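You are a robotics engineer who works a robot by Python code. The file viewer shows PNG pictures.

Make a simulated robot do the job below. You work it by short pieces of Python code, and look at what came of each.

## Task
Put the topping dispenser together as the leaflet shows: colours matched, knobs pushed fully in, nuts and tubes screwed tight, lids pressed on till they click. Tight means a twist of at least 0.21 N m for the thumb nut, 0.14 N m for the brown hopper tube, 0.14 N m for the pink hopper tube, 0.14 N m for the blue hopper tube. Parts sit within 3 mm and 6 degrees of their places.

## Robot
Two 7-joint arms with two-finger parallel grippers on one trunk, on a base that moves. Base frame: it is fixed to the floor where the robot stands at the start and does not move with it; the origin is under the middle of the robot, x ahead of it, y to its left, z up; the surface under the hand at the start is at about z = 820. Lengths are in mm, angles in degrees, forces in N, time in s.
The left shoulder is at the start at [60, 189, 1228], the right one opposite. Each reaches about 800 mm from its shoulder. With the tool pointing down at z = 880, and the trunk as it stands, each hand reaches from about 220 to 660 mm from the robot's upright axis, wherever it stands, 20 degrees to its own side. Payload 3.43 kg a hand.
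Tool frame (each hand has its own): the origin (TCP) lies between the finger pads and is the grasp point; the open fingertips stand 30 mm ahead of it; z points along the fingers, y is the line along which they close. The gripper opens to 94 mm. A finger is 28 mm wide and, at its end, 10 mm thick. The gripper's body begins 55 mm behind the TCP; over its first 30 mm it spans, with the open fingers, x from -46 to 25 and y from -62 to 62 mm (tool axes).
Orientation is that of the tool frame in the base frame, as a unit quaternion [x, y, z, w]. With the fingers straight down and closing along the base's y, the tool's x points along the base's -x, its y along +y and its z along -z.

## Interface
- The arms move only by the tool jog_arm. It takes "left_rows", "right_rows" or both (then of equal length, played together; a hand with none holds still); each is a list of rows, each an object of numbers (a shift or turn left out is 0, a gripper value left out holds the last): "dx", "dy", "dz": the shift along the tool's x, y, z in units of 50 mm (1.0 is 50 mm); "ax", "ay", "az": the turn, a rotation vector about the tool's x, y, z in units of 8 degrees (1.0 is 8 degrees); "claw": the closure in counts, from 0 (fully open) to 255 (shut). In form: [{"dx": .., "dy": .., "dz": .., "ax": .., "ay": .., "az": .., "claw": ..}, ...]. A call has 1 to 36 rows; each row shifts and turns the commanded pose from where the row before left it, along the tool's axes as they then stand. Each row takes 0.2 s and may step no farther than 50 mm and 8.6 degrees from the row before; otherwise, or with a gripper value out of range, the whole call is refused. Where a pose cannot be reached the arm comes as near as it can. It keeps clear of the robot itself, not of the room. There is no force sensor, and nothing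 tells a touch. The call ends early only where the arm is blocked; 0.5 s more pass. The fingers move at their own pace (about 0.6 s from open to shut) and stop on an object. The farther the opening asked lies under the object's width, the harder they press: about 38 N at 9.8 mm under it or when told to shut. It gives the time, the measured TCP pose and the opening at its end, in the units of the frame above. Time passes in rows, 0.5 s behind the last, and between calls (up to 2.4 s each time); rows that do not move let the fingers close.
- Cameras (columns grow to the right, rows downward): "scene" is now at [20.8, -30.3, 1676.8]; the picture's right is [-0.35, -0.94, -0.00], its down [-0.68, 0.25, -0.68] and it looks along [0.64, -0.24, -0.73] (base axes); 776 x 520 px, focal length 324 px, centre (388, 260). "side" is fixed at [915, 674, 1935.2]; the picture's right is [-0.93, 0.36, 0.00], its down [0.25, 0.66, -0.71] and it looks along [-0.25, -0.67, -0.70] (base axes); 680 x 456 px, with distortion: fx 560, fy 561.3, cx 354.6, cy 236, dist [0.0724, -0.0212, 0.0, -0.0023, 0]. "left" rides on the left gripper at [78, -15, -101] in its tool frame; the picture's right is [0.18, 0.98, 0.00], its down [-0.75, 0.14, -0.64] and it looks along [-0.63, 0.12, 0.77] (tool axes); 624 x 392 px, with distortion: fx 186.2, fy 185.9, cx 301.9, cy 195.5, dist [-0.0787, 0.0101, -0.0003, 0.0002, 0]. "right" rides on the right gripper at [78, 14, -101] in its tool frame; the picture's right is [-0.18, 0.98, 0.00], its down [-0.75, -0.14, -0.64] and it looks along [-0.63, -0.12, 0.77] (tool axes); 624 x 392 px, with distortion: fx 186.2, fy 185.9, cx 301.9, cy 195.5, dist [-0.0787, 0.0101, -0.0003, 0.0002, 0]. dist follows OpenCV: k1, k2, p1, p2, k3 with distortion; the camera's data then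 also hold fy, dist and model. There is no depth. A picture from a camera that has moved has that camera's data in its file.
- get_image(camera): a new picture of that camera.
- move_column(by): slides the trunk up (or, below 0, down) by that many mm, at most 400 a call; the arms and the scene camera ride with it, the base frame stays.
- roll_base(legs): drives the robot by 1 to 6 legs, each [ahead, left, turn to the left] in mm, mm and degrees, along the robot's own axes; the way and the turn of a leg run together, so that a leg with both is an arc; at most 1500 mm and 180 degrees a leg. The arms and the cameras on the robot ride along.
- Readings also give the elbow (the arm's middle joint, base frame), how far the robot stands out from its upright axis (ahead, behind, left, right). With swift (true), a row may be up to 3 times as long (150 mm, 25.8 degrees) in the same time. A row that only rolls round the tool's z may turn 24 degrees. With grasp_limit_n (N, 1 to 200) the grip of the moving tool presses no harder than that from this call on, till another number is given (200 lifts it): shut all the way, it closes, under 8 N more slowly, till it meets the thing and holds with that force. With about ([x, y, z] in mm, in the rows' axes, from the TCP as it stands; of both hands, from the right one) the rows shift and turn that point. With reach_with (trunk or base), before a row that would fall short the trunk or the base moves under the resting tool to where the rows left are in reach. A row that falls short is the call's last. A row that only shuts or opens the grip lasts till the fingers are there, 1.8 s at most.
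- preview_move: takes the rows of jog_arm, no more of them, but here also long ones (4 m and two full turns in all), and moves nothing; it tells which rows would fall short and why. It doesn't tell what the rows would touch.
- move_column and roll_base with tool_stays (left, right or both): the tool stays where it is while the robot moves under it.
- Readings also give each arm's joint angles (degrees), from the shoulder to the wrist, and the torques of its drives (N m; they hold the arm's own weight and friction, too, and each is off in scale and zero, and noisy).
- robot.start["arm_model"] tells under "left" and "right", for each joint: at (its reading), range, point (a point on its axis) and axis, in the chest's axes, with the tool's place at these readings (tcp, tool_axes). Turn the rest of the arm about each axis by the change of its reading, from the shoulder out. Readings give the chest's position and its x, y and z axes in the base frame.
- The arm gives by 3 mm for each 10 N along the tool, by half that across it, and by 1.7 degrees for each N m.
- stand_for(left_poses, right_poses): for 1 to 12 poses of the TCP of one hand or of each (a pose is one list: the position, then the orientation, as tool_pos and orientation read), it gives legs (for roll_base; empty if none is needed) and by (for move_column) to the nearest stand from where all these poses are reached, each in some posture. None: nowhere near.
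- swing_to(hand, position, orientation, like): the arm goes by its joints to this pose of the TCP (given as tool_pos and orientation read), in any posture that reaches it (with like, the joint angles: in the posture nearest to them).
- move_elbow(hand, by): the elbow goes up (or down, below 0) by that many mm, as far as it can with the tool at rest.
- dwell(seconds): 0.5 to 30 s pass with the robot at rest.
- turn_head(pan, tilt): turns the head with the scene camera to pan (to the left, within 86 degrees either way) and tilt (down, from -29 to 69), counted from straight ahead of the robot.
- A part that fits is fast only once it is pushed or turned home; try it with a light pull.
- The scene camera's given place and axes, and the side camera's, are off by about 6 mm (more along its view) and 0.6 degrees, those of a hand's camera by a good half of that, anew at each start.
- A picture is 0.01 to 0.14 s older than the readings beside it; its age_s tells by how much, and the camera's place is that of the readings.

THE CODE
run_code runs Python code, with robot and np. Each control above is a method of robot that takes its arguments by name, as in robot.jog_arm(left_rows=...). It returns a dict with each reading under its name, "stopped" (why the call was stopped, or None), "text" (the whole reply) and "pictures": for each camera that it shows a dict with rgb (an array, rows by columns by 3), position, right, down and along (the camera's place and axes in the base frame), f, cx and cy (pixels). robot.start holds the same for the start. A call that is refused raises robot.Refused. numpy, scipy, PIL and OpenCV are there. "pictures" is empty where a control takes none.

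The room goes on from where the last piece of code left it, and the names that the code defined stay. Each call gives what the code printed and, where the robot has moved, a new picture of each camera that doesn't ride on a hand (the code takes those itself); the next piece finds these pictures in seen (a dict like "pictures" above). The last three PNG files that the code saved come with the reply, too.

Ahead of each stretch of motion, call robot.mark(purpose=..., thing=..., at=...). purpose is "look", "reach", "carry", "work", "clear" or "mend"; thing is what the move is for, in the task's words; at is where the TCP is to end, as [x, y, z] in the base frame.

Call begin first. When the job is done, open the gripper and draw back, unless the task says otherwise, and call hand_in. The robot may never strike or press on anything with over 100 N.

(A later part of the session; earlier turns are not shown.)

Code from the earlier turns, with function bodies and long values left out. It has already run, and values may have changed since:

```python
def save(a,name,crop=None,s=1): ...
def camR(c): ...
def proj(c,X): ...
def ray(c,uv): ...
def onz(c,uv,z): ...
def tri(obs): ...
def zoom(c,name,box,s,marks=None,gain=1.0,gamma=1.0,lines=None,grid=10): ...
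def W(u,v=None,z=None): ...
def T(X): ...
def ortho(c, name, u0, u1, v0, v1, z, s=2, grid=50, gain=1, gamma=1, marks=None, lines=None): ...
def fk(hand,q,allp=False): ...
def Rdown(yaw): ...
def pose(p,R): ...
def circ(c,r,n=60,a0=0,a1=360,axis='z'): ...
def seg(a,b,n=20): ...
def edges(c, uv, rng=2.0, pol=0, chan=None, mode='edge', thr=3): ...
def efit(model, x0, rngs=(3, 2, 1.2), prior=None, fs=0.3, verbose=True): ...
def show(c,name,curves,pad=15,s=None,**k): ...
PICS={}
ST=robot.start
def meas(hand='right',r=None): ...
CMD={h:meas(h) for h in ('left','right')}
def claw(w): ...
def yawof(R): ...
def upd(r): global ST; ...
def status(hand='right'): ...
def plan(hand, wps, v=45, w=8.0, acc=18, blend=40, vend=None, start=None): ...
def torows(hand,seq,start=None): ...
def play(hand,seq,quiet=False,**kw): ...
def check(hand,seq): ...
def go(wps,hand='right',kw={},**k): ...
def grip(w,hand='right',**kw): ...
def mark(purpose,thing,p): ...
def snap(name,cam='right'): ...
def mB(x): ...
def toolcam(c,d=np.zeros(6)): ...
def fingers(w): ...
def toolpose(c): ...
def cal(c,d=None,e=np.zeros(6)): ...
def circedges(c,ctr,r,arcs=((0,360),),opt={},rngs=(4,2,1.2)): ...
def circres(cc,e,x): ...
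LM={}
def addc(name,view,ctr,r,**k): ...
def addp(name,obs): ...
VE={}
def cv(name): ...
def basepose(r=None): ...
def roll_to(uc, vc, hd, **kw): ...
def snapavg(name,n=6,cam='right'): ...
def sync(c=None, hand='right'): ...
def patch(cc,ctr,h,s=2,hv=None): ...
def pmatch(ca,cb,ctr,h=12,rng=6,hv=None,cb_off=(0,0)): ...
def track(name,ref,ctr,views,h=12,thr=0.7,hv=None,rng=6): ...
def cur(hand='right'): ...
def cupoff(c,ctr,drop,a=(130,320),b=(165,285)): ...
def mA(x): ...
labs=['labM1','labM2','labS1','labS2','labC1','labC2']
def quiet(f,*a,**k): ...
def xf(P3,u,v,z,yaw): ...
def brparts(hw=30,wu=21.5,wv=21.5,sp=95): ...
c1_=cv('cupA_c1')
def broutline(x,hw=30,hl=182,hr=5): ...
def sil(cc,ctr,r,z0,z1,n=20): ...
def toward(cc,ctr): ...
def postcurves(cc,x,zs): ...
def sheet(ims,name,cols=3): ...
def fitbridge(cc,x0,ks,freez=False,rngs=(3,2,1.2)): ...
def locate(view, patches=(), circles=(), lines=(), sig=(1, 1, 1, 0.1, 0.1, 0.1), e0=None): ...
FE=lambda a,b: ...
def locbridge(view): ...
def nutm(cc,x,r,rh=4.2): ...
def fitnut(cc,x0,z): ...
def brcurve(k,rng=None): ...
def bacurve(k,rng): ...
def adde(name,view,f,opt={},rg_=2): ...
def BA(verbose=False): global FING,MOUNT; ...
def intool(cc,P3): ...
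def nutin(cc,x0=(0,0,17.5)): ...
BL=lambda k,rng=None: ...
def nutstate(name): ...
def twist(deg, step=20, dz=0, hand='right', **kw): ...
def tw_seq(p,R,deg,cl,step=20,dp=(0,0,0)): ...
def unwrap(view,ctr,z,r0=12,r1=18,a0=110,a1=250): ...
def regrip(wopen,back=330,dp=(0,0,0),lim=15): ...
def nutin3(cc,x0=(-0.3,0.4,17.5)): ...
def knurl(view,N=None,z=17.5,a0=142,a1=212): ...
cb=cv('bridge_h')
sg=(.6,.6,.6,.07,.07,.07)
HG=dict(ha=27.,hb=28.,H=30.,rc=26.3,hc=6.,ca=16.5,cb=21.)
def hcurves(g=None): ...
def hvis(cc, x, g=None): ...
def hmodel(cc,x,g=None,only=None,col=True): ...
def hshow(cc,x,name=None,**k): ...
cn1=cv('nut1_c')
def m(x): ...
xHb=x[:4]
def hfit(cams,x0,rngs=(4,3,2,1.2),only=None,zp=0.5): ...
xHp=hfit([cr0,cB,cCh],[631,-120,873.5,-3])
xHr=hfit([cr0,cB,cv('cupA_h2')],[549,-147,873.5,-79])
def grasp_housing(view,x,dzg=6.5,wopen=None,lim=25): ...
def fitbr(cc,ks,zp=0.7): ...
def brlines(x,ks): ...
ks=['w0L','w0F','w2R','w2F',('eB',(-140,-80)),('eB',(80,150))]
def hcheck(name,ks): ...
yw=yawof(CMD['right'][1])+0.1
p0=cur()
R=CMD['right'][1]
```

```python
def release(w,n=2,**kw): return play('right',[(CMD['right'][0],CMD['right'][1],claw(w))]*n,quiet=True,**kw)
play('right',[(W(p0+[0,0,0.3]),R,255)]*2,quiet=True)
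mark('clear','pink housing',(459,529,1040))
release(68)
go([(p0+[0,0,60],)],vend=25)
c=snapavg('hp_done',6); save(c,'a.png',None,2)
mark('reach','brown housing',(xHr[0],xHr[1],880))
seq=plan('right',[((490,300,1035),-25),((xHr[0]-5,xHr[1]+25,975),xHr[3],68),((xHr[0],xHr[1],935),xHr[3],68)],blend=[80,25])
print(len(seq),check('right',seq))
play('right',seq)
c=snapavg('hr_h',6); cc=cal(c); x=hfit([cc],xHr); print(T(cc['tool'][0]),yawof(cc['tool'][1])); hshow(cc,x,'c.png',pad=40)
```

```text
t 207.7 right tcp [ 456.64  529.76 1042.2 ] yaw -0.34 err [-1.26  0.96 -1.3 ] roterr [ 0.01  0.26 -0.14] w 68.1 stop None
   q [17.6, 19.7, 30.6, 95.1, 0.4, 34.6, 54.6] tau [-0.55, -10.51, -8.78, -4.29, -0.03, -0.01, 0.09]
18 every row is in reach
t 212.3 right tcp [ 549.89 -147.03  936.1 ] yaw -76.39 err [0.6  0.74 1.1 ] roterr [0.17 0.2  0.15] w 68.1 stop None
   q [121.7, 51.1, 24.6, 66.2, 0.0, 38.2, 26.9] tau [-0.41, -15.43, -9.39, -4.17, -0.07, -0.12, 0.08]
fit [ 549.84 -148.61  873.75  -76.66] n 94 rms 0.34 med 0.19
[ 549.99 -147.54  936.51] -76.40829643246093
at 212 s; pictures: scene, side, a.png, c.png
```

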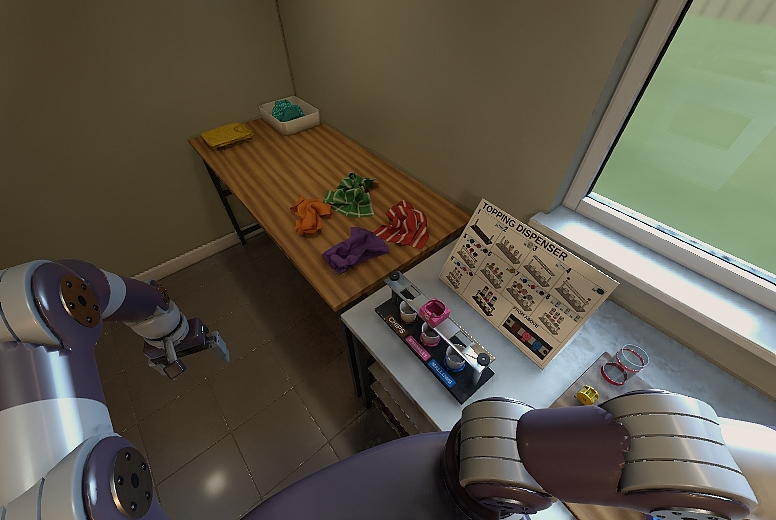

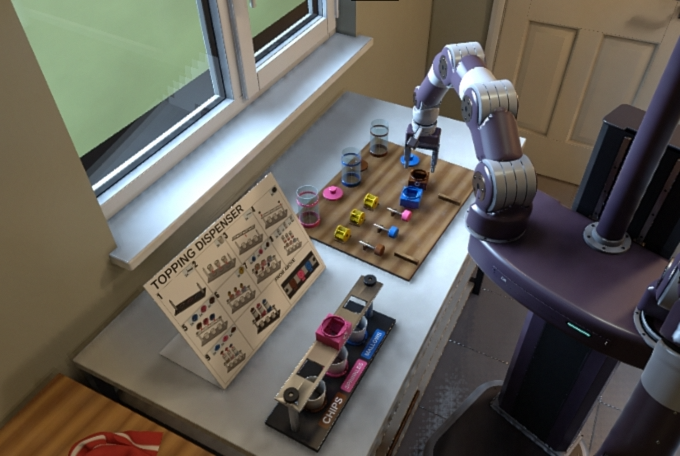

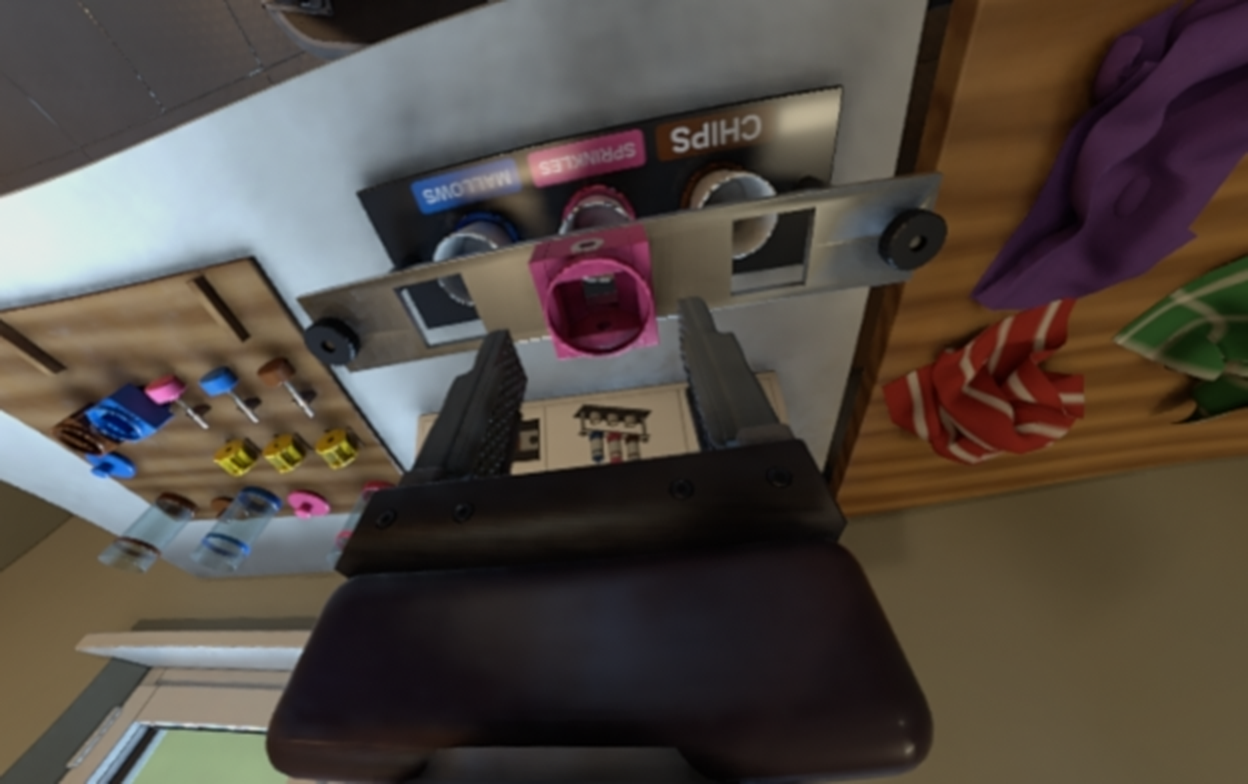

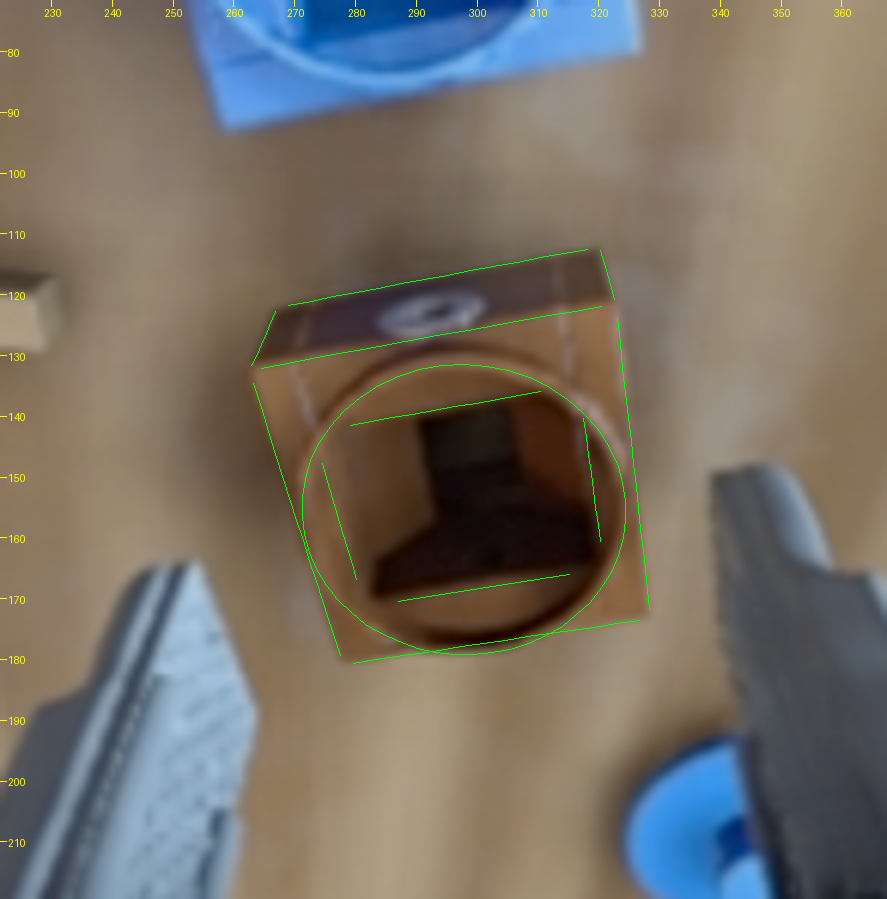

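```python
grasp_housing('hr_h',x)
c=snapavg('hr_g',4); cc=cal(c); xg=hfit([cc],x,only=['bF','tK']); p=T(cc['tool'][0]); print(p,yawof(cc['tool'][1]),xg[:3]-p)
mark('carry','brown housing',(458.8,624.4,985))
p0=cur()
seq=plan('right',[(p0+[0,0,80],),((500,200,1052),-30),((459,590,1055),-0.1),((458.8,623.6,1030),-0.1),((458.8,623.6,1006),-0.1)],blend=[35,80,20,8],vend=8)
print(len(seq),check('right',seq))
play('right',seq)
c=snapavg('hr_l',6); save(c,'b.png',None,2)
LM['bridge2']=np.r_[458.6,529.4,950.3,-0.1,LM['bridge'][4:]]
for v,ks_ in {'br_front':['w0L','w0F','w1F','w1R','w1L','w2R','w2F',('eB',(-140,-70)),('eB',(70,150)),('eL',(-25,-5))],'hp_l':['w0L','w0F','w2R','w2F',('eB',(-140,-80)),('eB',(80,150))],
   'hp_done':['w0L','w0F','w2R','w2F',('eB',(-140,-70)),('eB',(80,150)),('eL',(-25,-5))]}.items():
    print(v,[(k,adde('bridge2',v,brcurve(*k) if isinstance(k,tuple) else brcurve(k))) for k in ks_])
    for n in labs: quiet(track,n,'ringBl_l',None,[v],thr=0.65)
    print(v,[(k,adde('base',v,bacurve(*k))) for k in [('L',(-60,-20)),('R',(-60,-20))]])
BA()
print(LM['bridge2'],[ (v,VE[v]) for v in ('br_front','hp_l','hp_done')])
```

```text
t 214.7 right tcp [ 548.81 -148.88  879.3 ] yaw -77.05 err [-0.32 -0.04  0.56] roterr [ 0.03  0.11 -0.26] w 55.4 stop None
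   q [121.8, 59.8, 24.8, 60.9, 0.0, 34.6, 27.4] tau [-0.74, -15.84, -8.86, -3.76, -0.09, -0.1, 0.08]
fit [ 550.23 -147.49  874.77  -76.81] n 63 rms 0.49 med 0.50
[ 549.   -148.67  879.22] -77.02719469711616 [ 1.22  1.18 -4.45]
24 every row is in reach
t 220.4 right tcp [ 459.2   623.59 1005.  ] yaw -0.19 err [ 0.4  -0.01 -1.  ] roterr [ 0.11  0.3  -0.09] w 55.4 stop None
   q [10.9, 38.5, 24.8, 75.5, 0.4, 41.1, 61.2] tau [-0.14, -14.44, -9.79, -4.56, -0.06, -0.01, 0.08]
br_front [('w0L', (0.25, 12)), ('w0F', (0.2, 9)), ('w1F', (0.2, 12)), ('w1R', (0.2, 9)), ('w1L', (-0.05, 10)), ('w2R', (0.1, 12)), ('w2F', (-0.1, 12)), (('eB', (-140, -70)), (-0.1, 20)), (('eB', (70, 150)), (-0.5, 13)), (('eL', (-25, -5)), (0.8, 8))]
br_front [(('L', (-60, -20)), (1.45, 10)), (('R', (-60, -20)), (0.2, 12))]
hp_l [('w0L', (-1.2, 9)), ('w0F', (-0.5, 9)), ('w2R', (-0.4, 11)), ('w2F', (-0.5, 11)), (('eB', (-140, -80)), (-0.6, 20)), (('eB', (80, 150)), (-0.85, 18))]
hp_l [(('L', (-60, -20)), (1.0, 7)), (('R', (-60, -20)), (-0.7, 12))]
hp_done [('w0L', (-0.4, 12)), ('w0F', (-0.4, 11)), ('w2R', (0.1, 12)), ('w2F', (-0.4, 11)), (('eB', (-140, -70)), (-0.8, 15)), (('eB', (80, 150)), (-1.0, 16)), (('eL', (-25, -5)), (0.5, 9))]
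hp_done [(('L', (-60, -20)), (1.3, 10)), (('R', (-60, -20)), (-0.3, 12))]
mount [ 6.    4.68 -3.69 -0.23 -0.16 -0.09] sd [0.38 0.3  0.97 0.06 0.07 0.09] finger [13.55 30.08  1.07] cost 156.06558373917346 1959
{'base': 833.36, 'bridge0': 850.34} [457.26 528.69 833.22  -0.44  63.73 183.76] [458.98 529.19 950.42  -0.31  21.14  28.96 180.15]
[458.4  529.94 950.94  -0.12  21.31  28.3  179.68] [('br_front', array([-0.24,  0.45,  0.51,  0.07,  0.04, -0.04])), ('hp_l', array([-0.04, -0.22,  1.12, -0.01, -0.02, -0.02])), ('hp_done', array([ 0.18,  0.25,  1.06,  0.  , -0.  , -0.01]))]
at 220 s; pictures: scene, side, b.png
```

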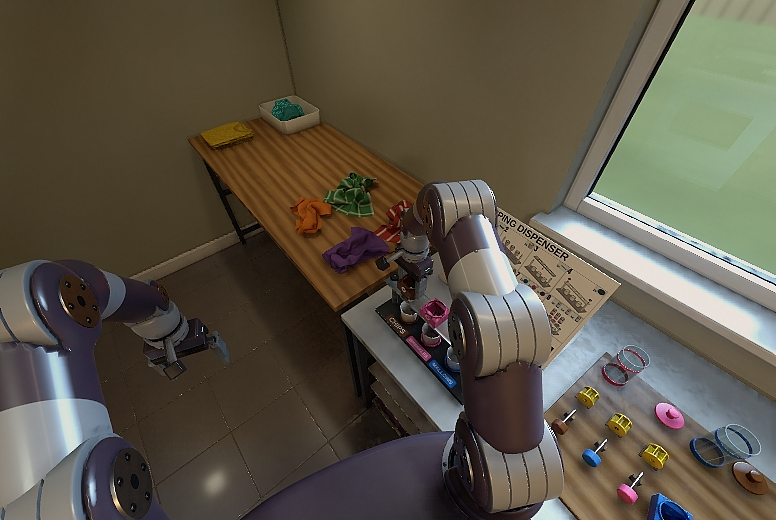

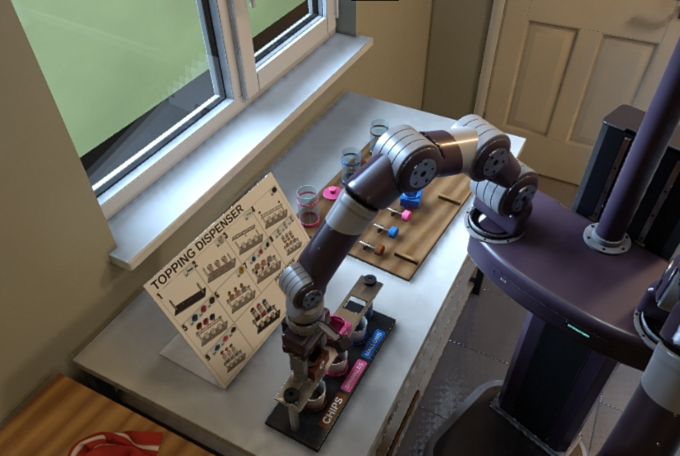

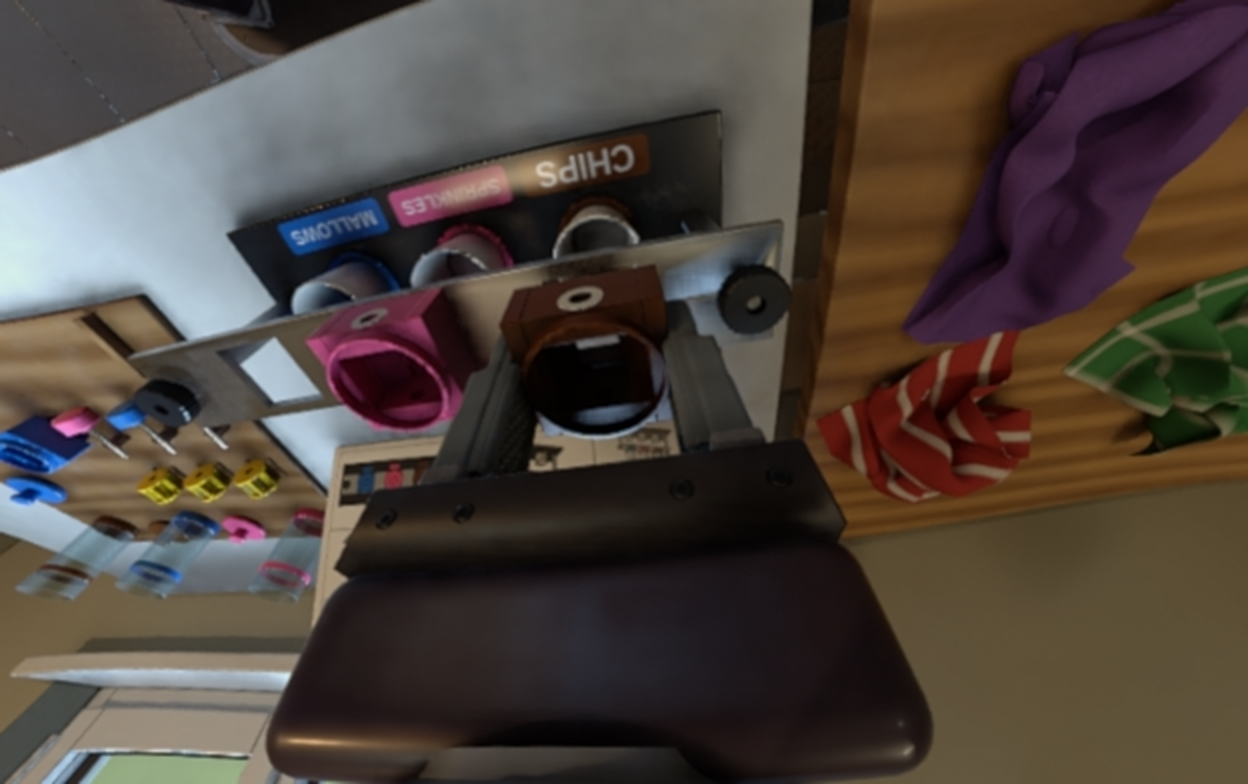

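```python
cc=cal(PICS['hp_g']); p=T(cc['tool'][0])
xg=quiet(hfit,[cc],np.r_[p+[0.4,0.4,-6.5],yawof(cc['tool'][1])],only=['bF','tK','vFR','vFL'])
def washer(x,zw,r,off=0.8): return xf(circ((-HG['ha']-off,0,zw),r,24,axis='u'),*x[:4])
def m(y): return [(cc,washer(xg,y[0],y[1]),{}),(cc,washer(xg,y[0],y[2]),{})]+[(cv('bridge_h'),washer(xHp,y[0],y[1]),{}),(cv('bridge_h'),washer(xHp,y[0],y[2]),{}),(cv('bridge_h'),washer(xHr,y[0],y[1]),{}),(cv('bridge_h'),washer(xHr,y[0],y[2]),{})]
WG,E=efit(m,[-11,8.5,4],rngs=(3,2,1.2))
sheet([show(c_,None,[washer(x_,WG[0],WG[1]),washer(x_,WG[0],WG[2])],pad=8,s=10,gamma=0.7) for c_,x_ in ((cc,xg),(cv('bridge_h'),xHp),(cv('bridge_h'),xHr))],'b.png')
def hinhand(cc,x0=None,zp=0.5):
    p=T(cc['tool'][0]); x0=np.r_[p+[0.4,0.4,-6.3],yawof(cc['tool'][1])] if x0 is None else np.array(x0,float); o=hcurves()
    def m(x): return [(cc,xf(o[k],*x),{}) for k in ('bF','vFR','vFL')]+[(cc,xf(o['tK'][s],*x),{}) for s in (slice(0,3),slice(-3,None))]+[(cc,washer(x,WG[0],WG[1]),{}),(cc,xf(circ((0,0,HG['hc']),26.7,14,-35,35),*x),{})]
    x,E=efit(m,x0,rngs=(2.5,1.5,1),prior=[5,5,zp,0.5]); return x
B2=lambda k,rng=None:(brcurve(k,rng)(LM['bridge2']),{})
LP=[('br_front',LM[n],11,16) for n in labs]
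cc=locate('hr_l',patches=LP,lines=[B2('w0L'),B2('w0F'),B2('eL',(-27,-12))],sig=sg)
xh=hinhand(cc); p=T(cc['tool'][0]); tg=xf((0,95,0),*LM['bridge2'][:4])
print('in hand',xh[:3]-p,xh[3]-yawof(cc['tool'][1]),'shift',tg-xh[:3],LM['bridge2'][3]-xh[3])
cc2=cv('hp_l'); xh2=hinhand(cc2); print('pink was',LM['bridge2'][:3]-xh2[:3])
o=hcurves()
zoom(cc,'a.png',(100,100,410,230),4.2,gamma=0.6,lines=[proj(cc,W(P3)) for P3 in [B2('w0L')[0],B2('w0F')[0],B2('eL',(-27,27))[0],B2('eF',(-100,170))[0],washer(xh,*WG[:2])]+[xf(o[k],*xh) for k in ('bF','tF','tK','col','vFR','vFL')]])
```

```text
fit [-8.26  8.14  3.67] n 124 rms 0.77 med 0.56
  patch [409. 409. 833.] [ 0.12 -0.33  0.  ] 0.80
  patch [409. 461. 833.] [-0.6  -0.16  0.  ] 0.66
  patch [409. 503. 833.] None 0.00
  patch [409. 556. 833.] [-0.51  0.48  0.  ] 0.79
  patch [409. 605. 833.] [ 0.06 -0.21  0.  ] 0.94
  patch [409. 648. 833.] [ 0.06 -0.07  0.  ] 0.96
locate hr_l [-0.57 -0.23  0.9   0.02 -0.03 -0.03] cost 13.3/51 tool [ 458.82  624.16 1005.69] yaw -0.17
fit [459.38 624.1  997.47  -0.84] n 76 rms 0.63 med 0.46
in hand [ 0.56 -0.06 -8.22] -0.6757861465324502 shift [ -0.78   0.83 -46.53] 0.7228046586232133
fit [460.51 529.96 997.88  -1.18] n 74 rms 0.53 med 0.36
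pink was [ -2.11  -0.02 -46.94]
at 220 s; pictures: b.png, a.png
```

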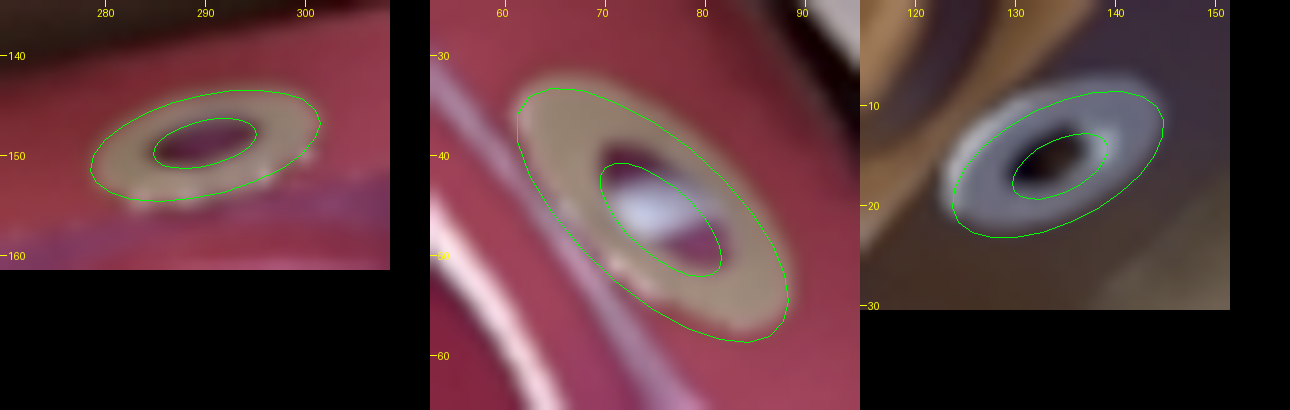

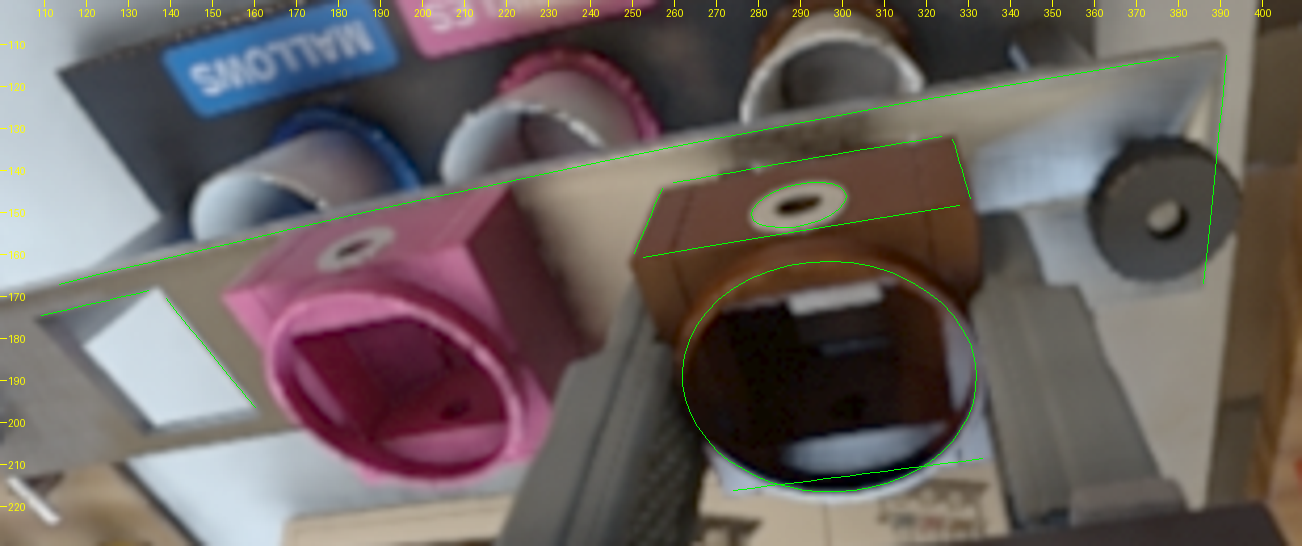

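```python
def hlower(name,shift,dyaw,ztool,LPs,lines):
    # ztool: located TCP height now; the seat is at TCP z 985
    p0=cur(); yw=yawof(CMD['right'][1])+dyaw; t0=ST['right_joint torques'][1]; s=np.r_[shift,0]
    d1=994.0-ztool
    go([(p0+s+[0,0,-4],yw),(p0+s+[0,0,d1],yw)],acc=4,vend=3,blend=1.5)
    snapavg(name+'1',4); cc=locate(name+'1',patches=LPs,lines=lines,sig=sg); z=T(cc['tool'][0])[2]
    if z<995.7 and ST['right_joint torques'][1]<t0+1.2:
        go([(cur()+[0,0,983.0-z],)],acc=4,vend=2.5)
        snapavg(name+'2',4); cc=locate(name+'2',patches=LPs,lines=lines,sig=sg)
        zoom(cc,'a.png',(100,100,440,230),3.8,gamma=0.6)
    else: print('BLOCKED?')
mark('work','brown housing',(458.6,624.9,985))
hlower('hr_',(0.1,0.4),0,1005.7,[LP[i] for i in (0,4,5)],[B2('w0L'),B2('w0F'),B2('eL',(-27,-14))])
```

```text
t 221.5 right tcp [457.92 624.7  993.6 ] yaw -0.19 err [-0.98  0.7  -0.7 ] roterr [ 0.07  0.41 -0.09] w 55.4 stop None
   q [10.9, 39.8, 25.3, 74.9, 0.4, 39.9, 61.2] tau [-0.36, -14.54, -9.6, -4.5, -0.07, -0.14, 0.08]
  patch [409. 409. 833.] [-0.16 -0.6   0.  ] 0.81
  patch [409. 605. 833.] [-0.09 -0.14  0.  ] 0.94
  patch [409. 648. 833.] [-0.1 -0.   0. ] 0.96
locate hr_1 [ 0.41 -0.17  0.53  0.02 -0.04 -0.02] cost 9.7/47 tool [458.79 624.05 993.99] yaw -0.19
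t 222.5 right tcp [458.23 624.3  984.  ] yaw -0.19 err [-0.67  0.3   0.69] roterr [ 0.06  0.15 -0.09] w 55.4 stop None
   q [10.9, 41.2, 25.6, 74.2, 0.2, 39.0, 61.3] tau [-0.06, -13.42, -8.38, -3.66, -0.12, -0.02, 0.09]
  patch [409. 409. 833.] [ 0.07 -0.84  0.  ] 0.80
  patch [409. 605. 833.] [-0.08 -1.08  0.  ] 0.94
  patch [409. 648. 833.] [-0.1  -1.07  0.  ] 0.96
locate hr_2 [ 0.13 -1.04  0.03  0.01  0.01  0.01] cost 18.8/46 tool [459.12 623.9  983.88] yaw -0.14
at 223 s; pictures: scene, side, a.png
```

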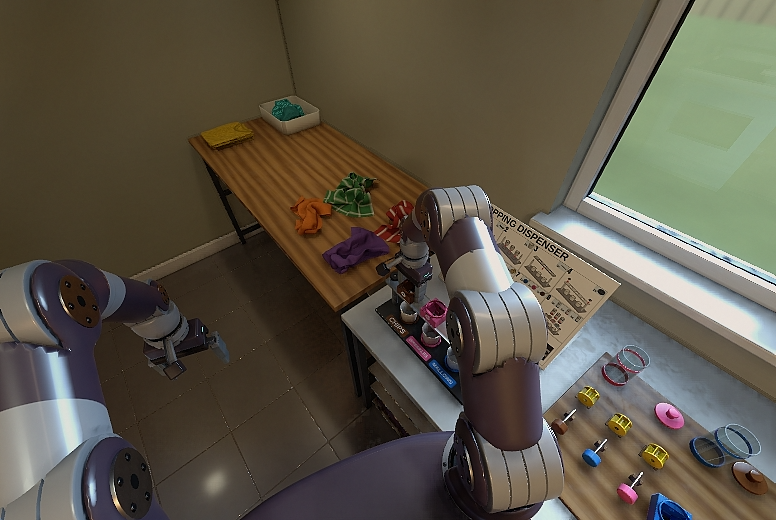

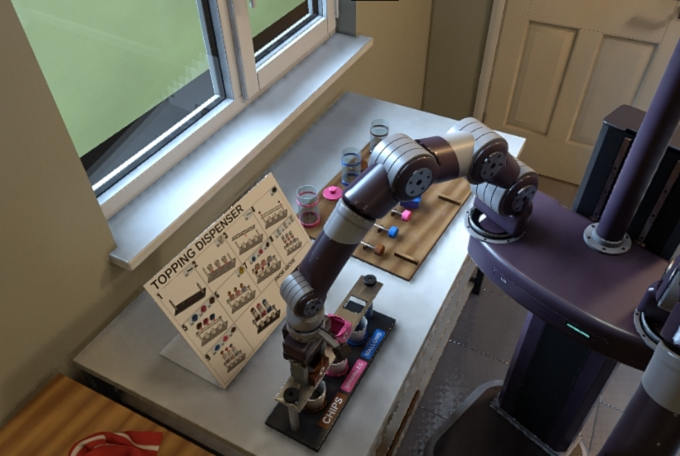

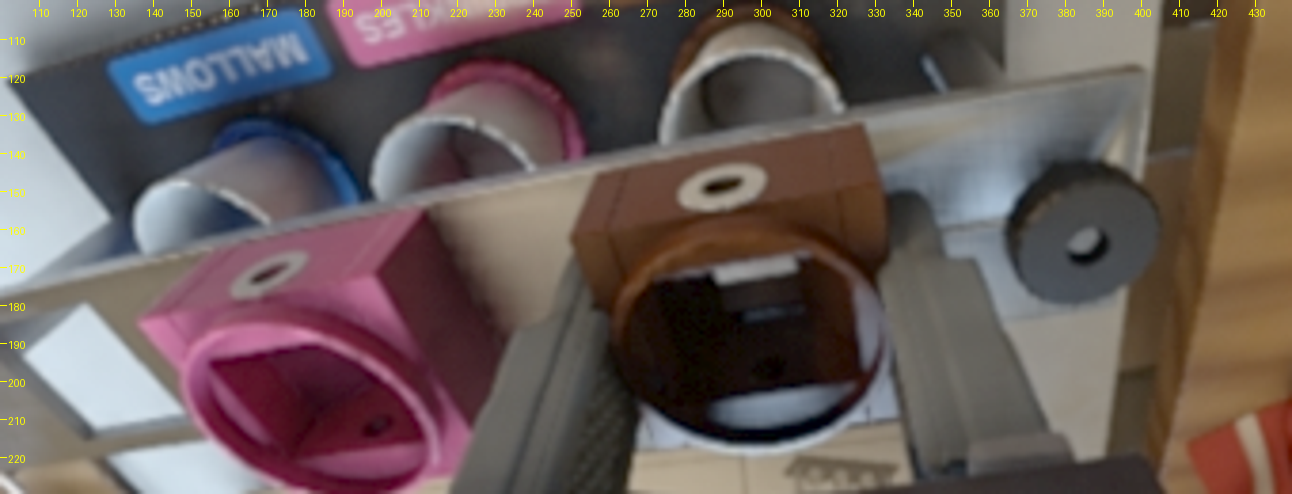

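```python
mark('clear','brown housing',(459,624,1040))
p0=cur(); release(68)
go([(p0+[0,0,62],)],vend=25)
c=snapavg('hr_done',6)
KG=dict(R=15.5,Lh=16.,rn=6.5,Ln=4.,rs=3.5,Ls=54.)
def axsil(cc,P0,P1,r,n=10):
    P0=np.asarray(P0,float);P1=np.asarray(P1,float); a=(P1-P0)/np.linalg.norm(P1-P0); d=P0-T(cc['position']); d=d-a*(d@a); L_=np.linalg.norm(d); d/=L_; nn=np.cross(a,d)
    return [seg(P0+o,P1+o,n) for o in [r*(s*nn*np.sqrt(max(0,1-(r/L_)**2))-d*r/L_) for s in (1,-1)]]
def kframe(x):
    yw,pt=np.radians(x[3]),np.radians(x[4]); a=np.array([np.cos(yw)*np.cos(pt),np.sin(yw)*np.cos(pt),np.sin(pt)]); b=np.array([-np.sin(yw),np.cos(yw),0]); return a,b,np.cross(a,b)
def kcirc(x,s,r,a0=0,a1=360,n=24):
    a,b,c_=kframe(x); t=np.radians(np.linspace(a0,a1,n)); return x[:3]+a*s+r*(np.cos(t)[:,None]*b+np.sin(t)[:,None]*c_)
def kcurves(cc,x,g=None,x0=None):
    # x: origin at the head's inner face, yaw, pitch
    g=g or KG; a,b,c_=kframe(x); x0=x if x0 is None else x0
    d=T(cc['position'])-x0[:3]; an=np.degrees(np.arctan2(d@c_,d@b)); s=d@a; o={}
    o['h0'],o['h1']=axsil(cc,x[:3]-a*(g['Lh']-2),x[:3]-a*2,g['R'],6)
    o['s0'],o['s1']=axsil(cc,x[:3]+a*(g['Ln']+8),x[:3]+a*(g['Ls']-10),g['rs'],14)
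    o['fi']=kcirc(x,0,g['R'],an-70,an+70,14) if s<0 else kcirc(x,0,g['R'],an+110,an+250,14)
    o['fo']=kcirc(x,-g['Lh'],g['R'],an-70,an+70,14) if s>-g['Lh'] else kcirc(x,-g['Lh'],g['R'],an+110,an+250,14)
    return o
X,e=tri([(c1_,(248.3,40)),(cb,(189,161)),(cn1,(293.3,124.5))]); print('tip',T(X),e)
X,e=tri([(c1_,(313,32)),(cb,(239.5,150)),(cn1,(332,146))]); print('head',T(X),e)
xk0=np.r_[T(X)+[8,0,0],-3,0]
def m(x):
    g=dict(KG,R=x[5],Lh=x[6],rs=x[7]); return [(cc,P3,{}) for cc in (c1_,cb) for P3 in kcurves(cc,x[:5],g,xk0).values()]
xk,E=efit(m,np.r_[xk0,15.5,16,3.5],rngs=(4,3,2,1.2),prior=[9,9,9,9,3,5,5,2])
KG.update(R=xk[5],Lh=xk[6],rs=xk[7]); xKp=xk[:5]
sheet([show(cc,None,list(kcurves(cc,xKp).values())+[kcirc(xKp,KG['Ls'],1),kcirc(xKp,KG['Ln'],KG['rn'])],pad=8,s=7,gamma=0.7) for cc in (c1_,cb,cn1)],'a.png',2)
```

```text
t 224.5 right tcp [ 459.55  624.61 1044.1 ] yaw -0.08 err [ 0.65  0.61 -1.21] roterr [0.06 0.15 0.02] w 68.2 stop None
   q [10.8, 34.4, 23.1, 76.7, 0.1, 45.8, 61.4] tau [-0.35, -13.29, -9.83, -5.06, -0.05, 0.0, 0.06]
tip [582.3    2.75 849.7 ] [0.28, 0.48, 0.26]
head [518.18   5.   849.09] [0.46, 0.22, 0.24]
fit [526.24   5.65 847.65  -2.25  -3.2   15.39  16.07   0.11] n 123 rms 0.53 med 0.23
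at 225 s; pictures: scene, side, a.png
```

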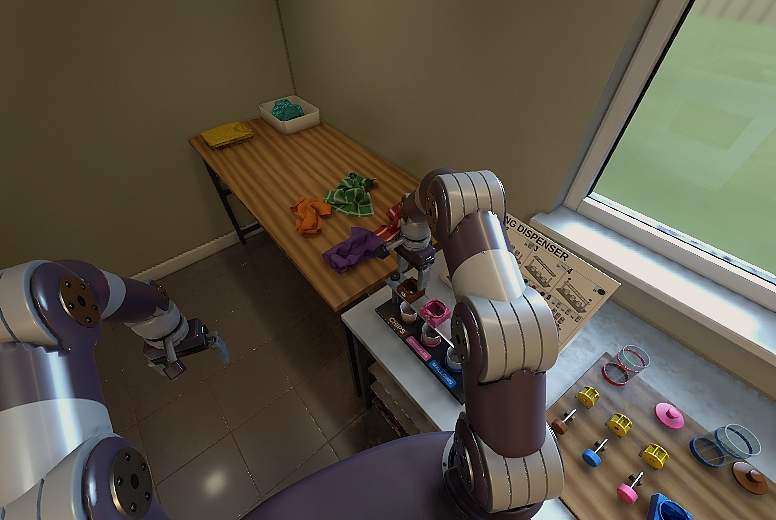

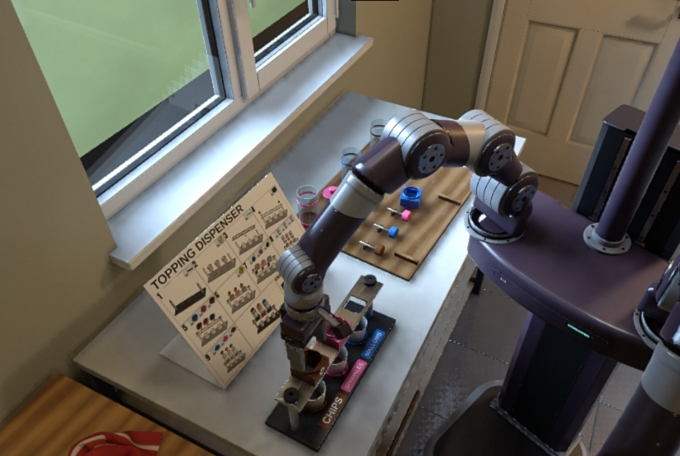

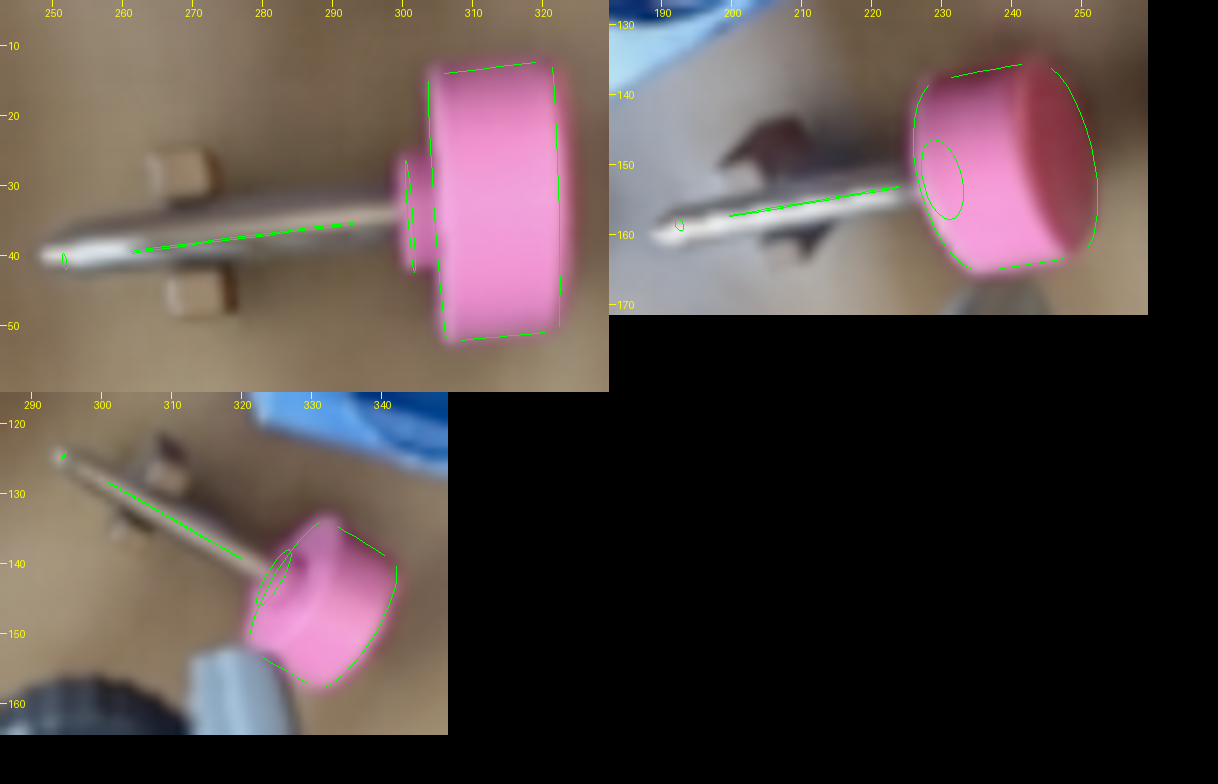

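```python
KG.update(R=15.8,Lh=16,rs=3.2,Ls=57,Ln=5)
mark('reach','blue housing',(xHb[0],xHb[1],880))
yb=xHb[3]-360
seq=plan('right',[((490,300,1040),-80),((xHb[0]-3,xHb[1]+25,975),yb,65),((xHb[0],xHb[1],935),yb,65)],blend=[80,25])
print(len(seq),check('right',seq))
play('right',seq)
c=snapavg('hb_h',6); cc=cal(c); x=hfit([cc],np.r_[xHb[:3],yb]); print(T(cc['tool'][0]),yawof(cc['tool'][1])); hshow(cc,x,'c.png',pad=70)
```

```text
25 every row is in reach
t 230.0 right tcp [533.96 -61.26 935.7 ] yaw -167.01 err [-1.34 -0.68  0.7 ] roterr [0.1  0.06 0.27] w 65.6 stop None
   q [115.4, 37.7, 34.1, 82.5, 0.1, 25.7, 123.8] tau [-0.7, -13.46, -8.37, -3.24, -0.12, -0.18, 0.11]
fit [ 535.58  -61.57  874.59 -167.44] n 101 rms 0.25 med 0.11
[534.69 -61.58 935.71] -167.04168518796098
at 230 s; pictures: scene, side, c.png
```

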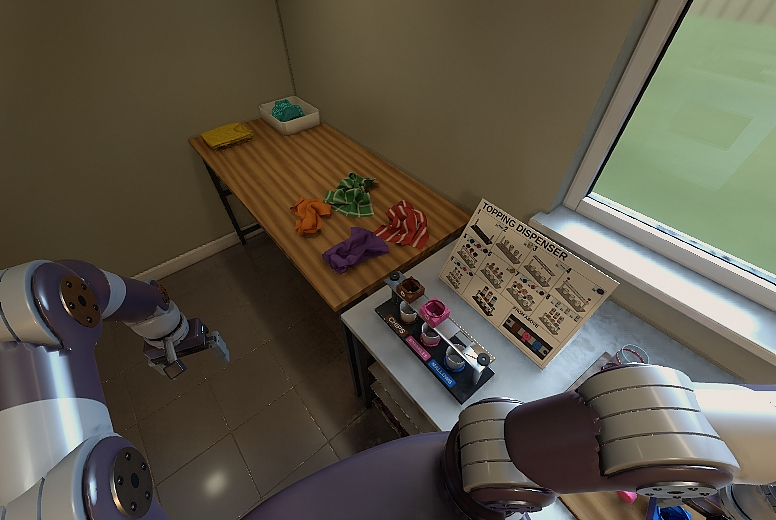

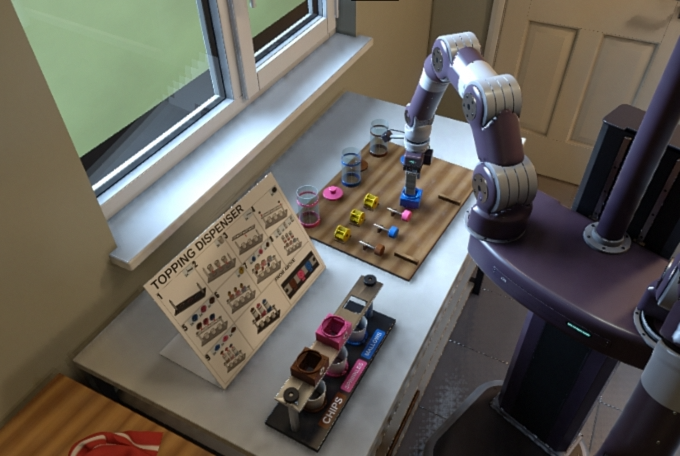

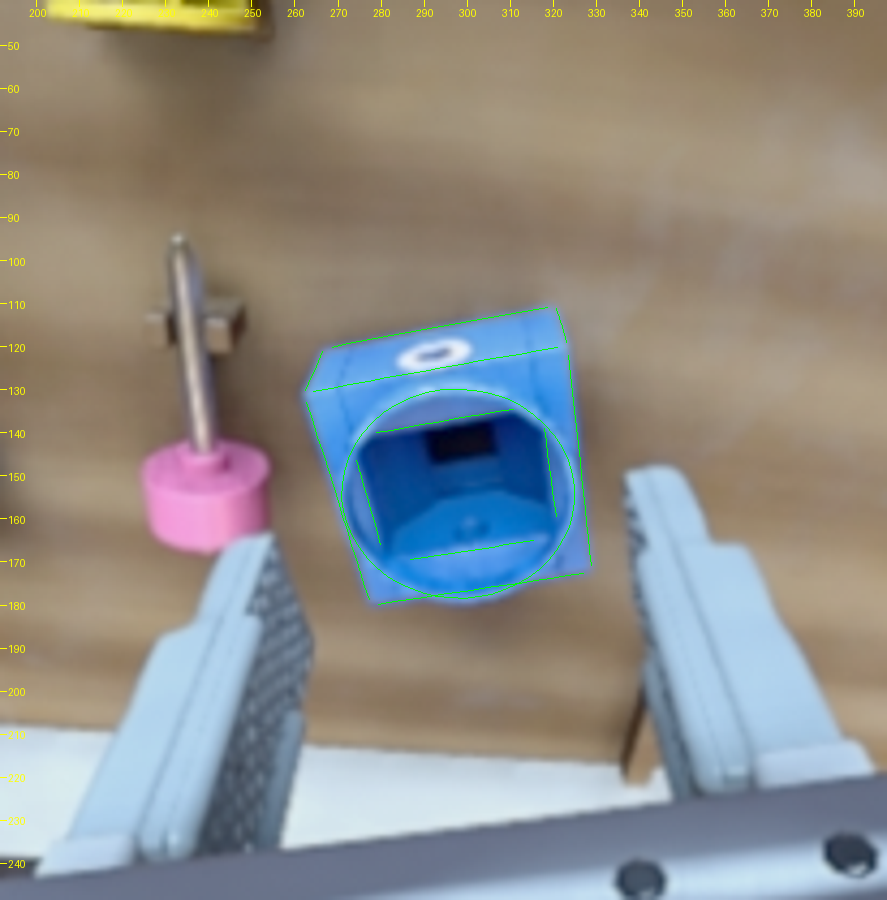

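```python
grasp_housing('hb_h',x)
c=snapavg('hb_g',4); cc=cal(c); xg=hfit([cc],x,only=['bF','tK','vFR','vFL']); p=T(cc['tool'][0]); print(p,yawof(cc['tool'][1]),xg[:3]-p)
mark('carry','blue housing',(458.3,434.9,985))
p0=cur()
seq=plan('right',[(p0+[0,0,85],),((490,200,1040),-70),((459,410,1045),-0.1),((458.3,434.2,1028),-0.1),((458.3,434.2,1006),-0.1)],blend=[35,80,20,8],vend=8)
print(len(seq),check('right',seq))
play('right',seq)
c=snapavg('hb_l',6); save(c,'b.png',None,2)
BLn=[B2('eR',(-27,-14)),B2('eB',(-60,-40))]
cc=locate('hb_l',patches=LP,lines=BLn[:1],sig=sg); p=T(cc['tool'][0])
xh=hfit([cc],np.r_[p+[0.4,0.4,-6.5],yawof(cc['tool'][1])],only=['bF','tK','vFR','vFL'])
tg=xf((0,-95,0),*LM['bridge2'][:4])
print('in hand',xh[:3]-p,xh[3]-yawof(cc['tool'][1]),'shift',tg-xh[:3],LM['bridge2'][3]-xh[3])
o=hcurves()
zoom(cc,'a.png',(180,90,490,230),4.2,gamma=0.6,lines=[proj(cc,W(P3)) for P3 in [B2('eR',(-27,27))[0],B2('eF',(-170,100))[0]]+[xf(o[k],*xh) for k in ('bF','tF','tK','col','vFR','vFL')]])
```

```text
t 232.9 right tcp [535.68 -60.64 880.1 ] yaw -167.62 err [-0.5  -0.06 -0.27] roterr [0.04 0.16 0.06] w 55.3 stop None
   q [115.2, 46.5, 35.2, 77.0, -0.2, 21.5, 124.8] tau [-0.5, -13.25, -8.51, -3.5, -0.12, 0.02, 0.1]
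fit [ 535.96  -61.8   873.82 -167.99] n 86 rms 0.48 med 0.29
[536.22 -61.3  880.17] -167.64484641485825 [-0.26 -0.5  -6.35]
28 every row is in reach
t 239.7 right tcp [ 457.26  434.1  1004.3 ] yaw -0.19 err [-1.04 -0.1  -1.7 ] roterr [-0.1  -0.05 -0.09] w 55.3 stop None
   q [27.7, 12.9, 38.8, 108.2, 0.0, 20.1, 44.6] tau [0.07, -9.72, -7.58, -2.92, 0.0, -0.14, 0.04]
  patch [409. 409. 833.] [ 0.12 -0.08  0.  ] 0.78
  patch [409. 461. 833.] [-0.52 -0.03  0.  ] 0.64
  patch [409. 503. 833.] None 0.00
  patch [409. 556. 833.] [-0.29  0.37  0.  ] 0.69
  patch [409. 605. 833.] [ 0.19 -0.14  0.  ] 0.92
  patch [409. 648. 833.] [ 0.22 -0.07  0.  ] 0.90
locate hb_l [-0.01  0.65  0.99  0.05  0.01  0.04] cost 5.1/28 tool [ 457.53  434.27 1005.92] yaw -0.08
fit [458.54 434.79 999.04   0.07] n 87 rms 0.34 med 0.15
in hand [ 1.01  0.52 -6.88] 0.14519358737183524 shift [ -0.33   0.15 -48.1 ] -0.18893958517625697
at 240 s; pictures: scene, side, b.png, a.png
```

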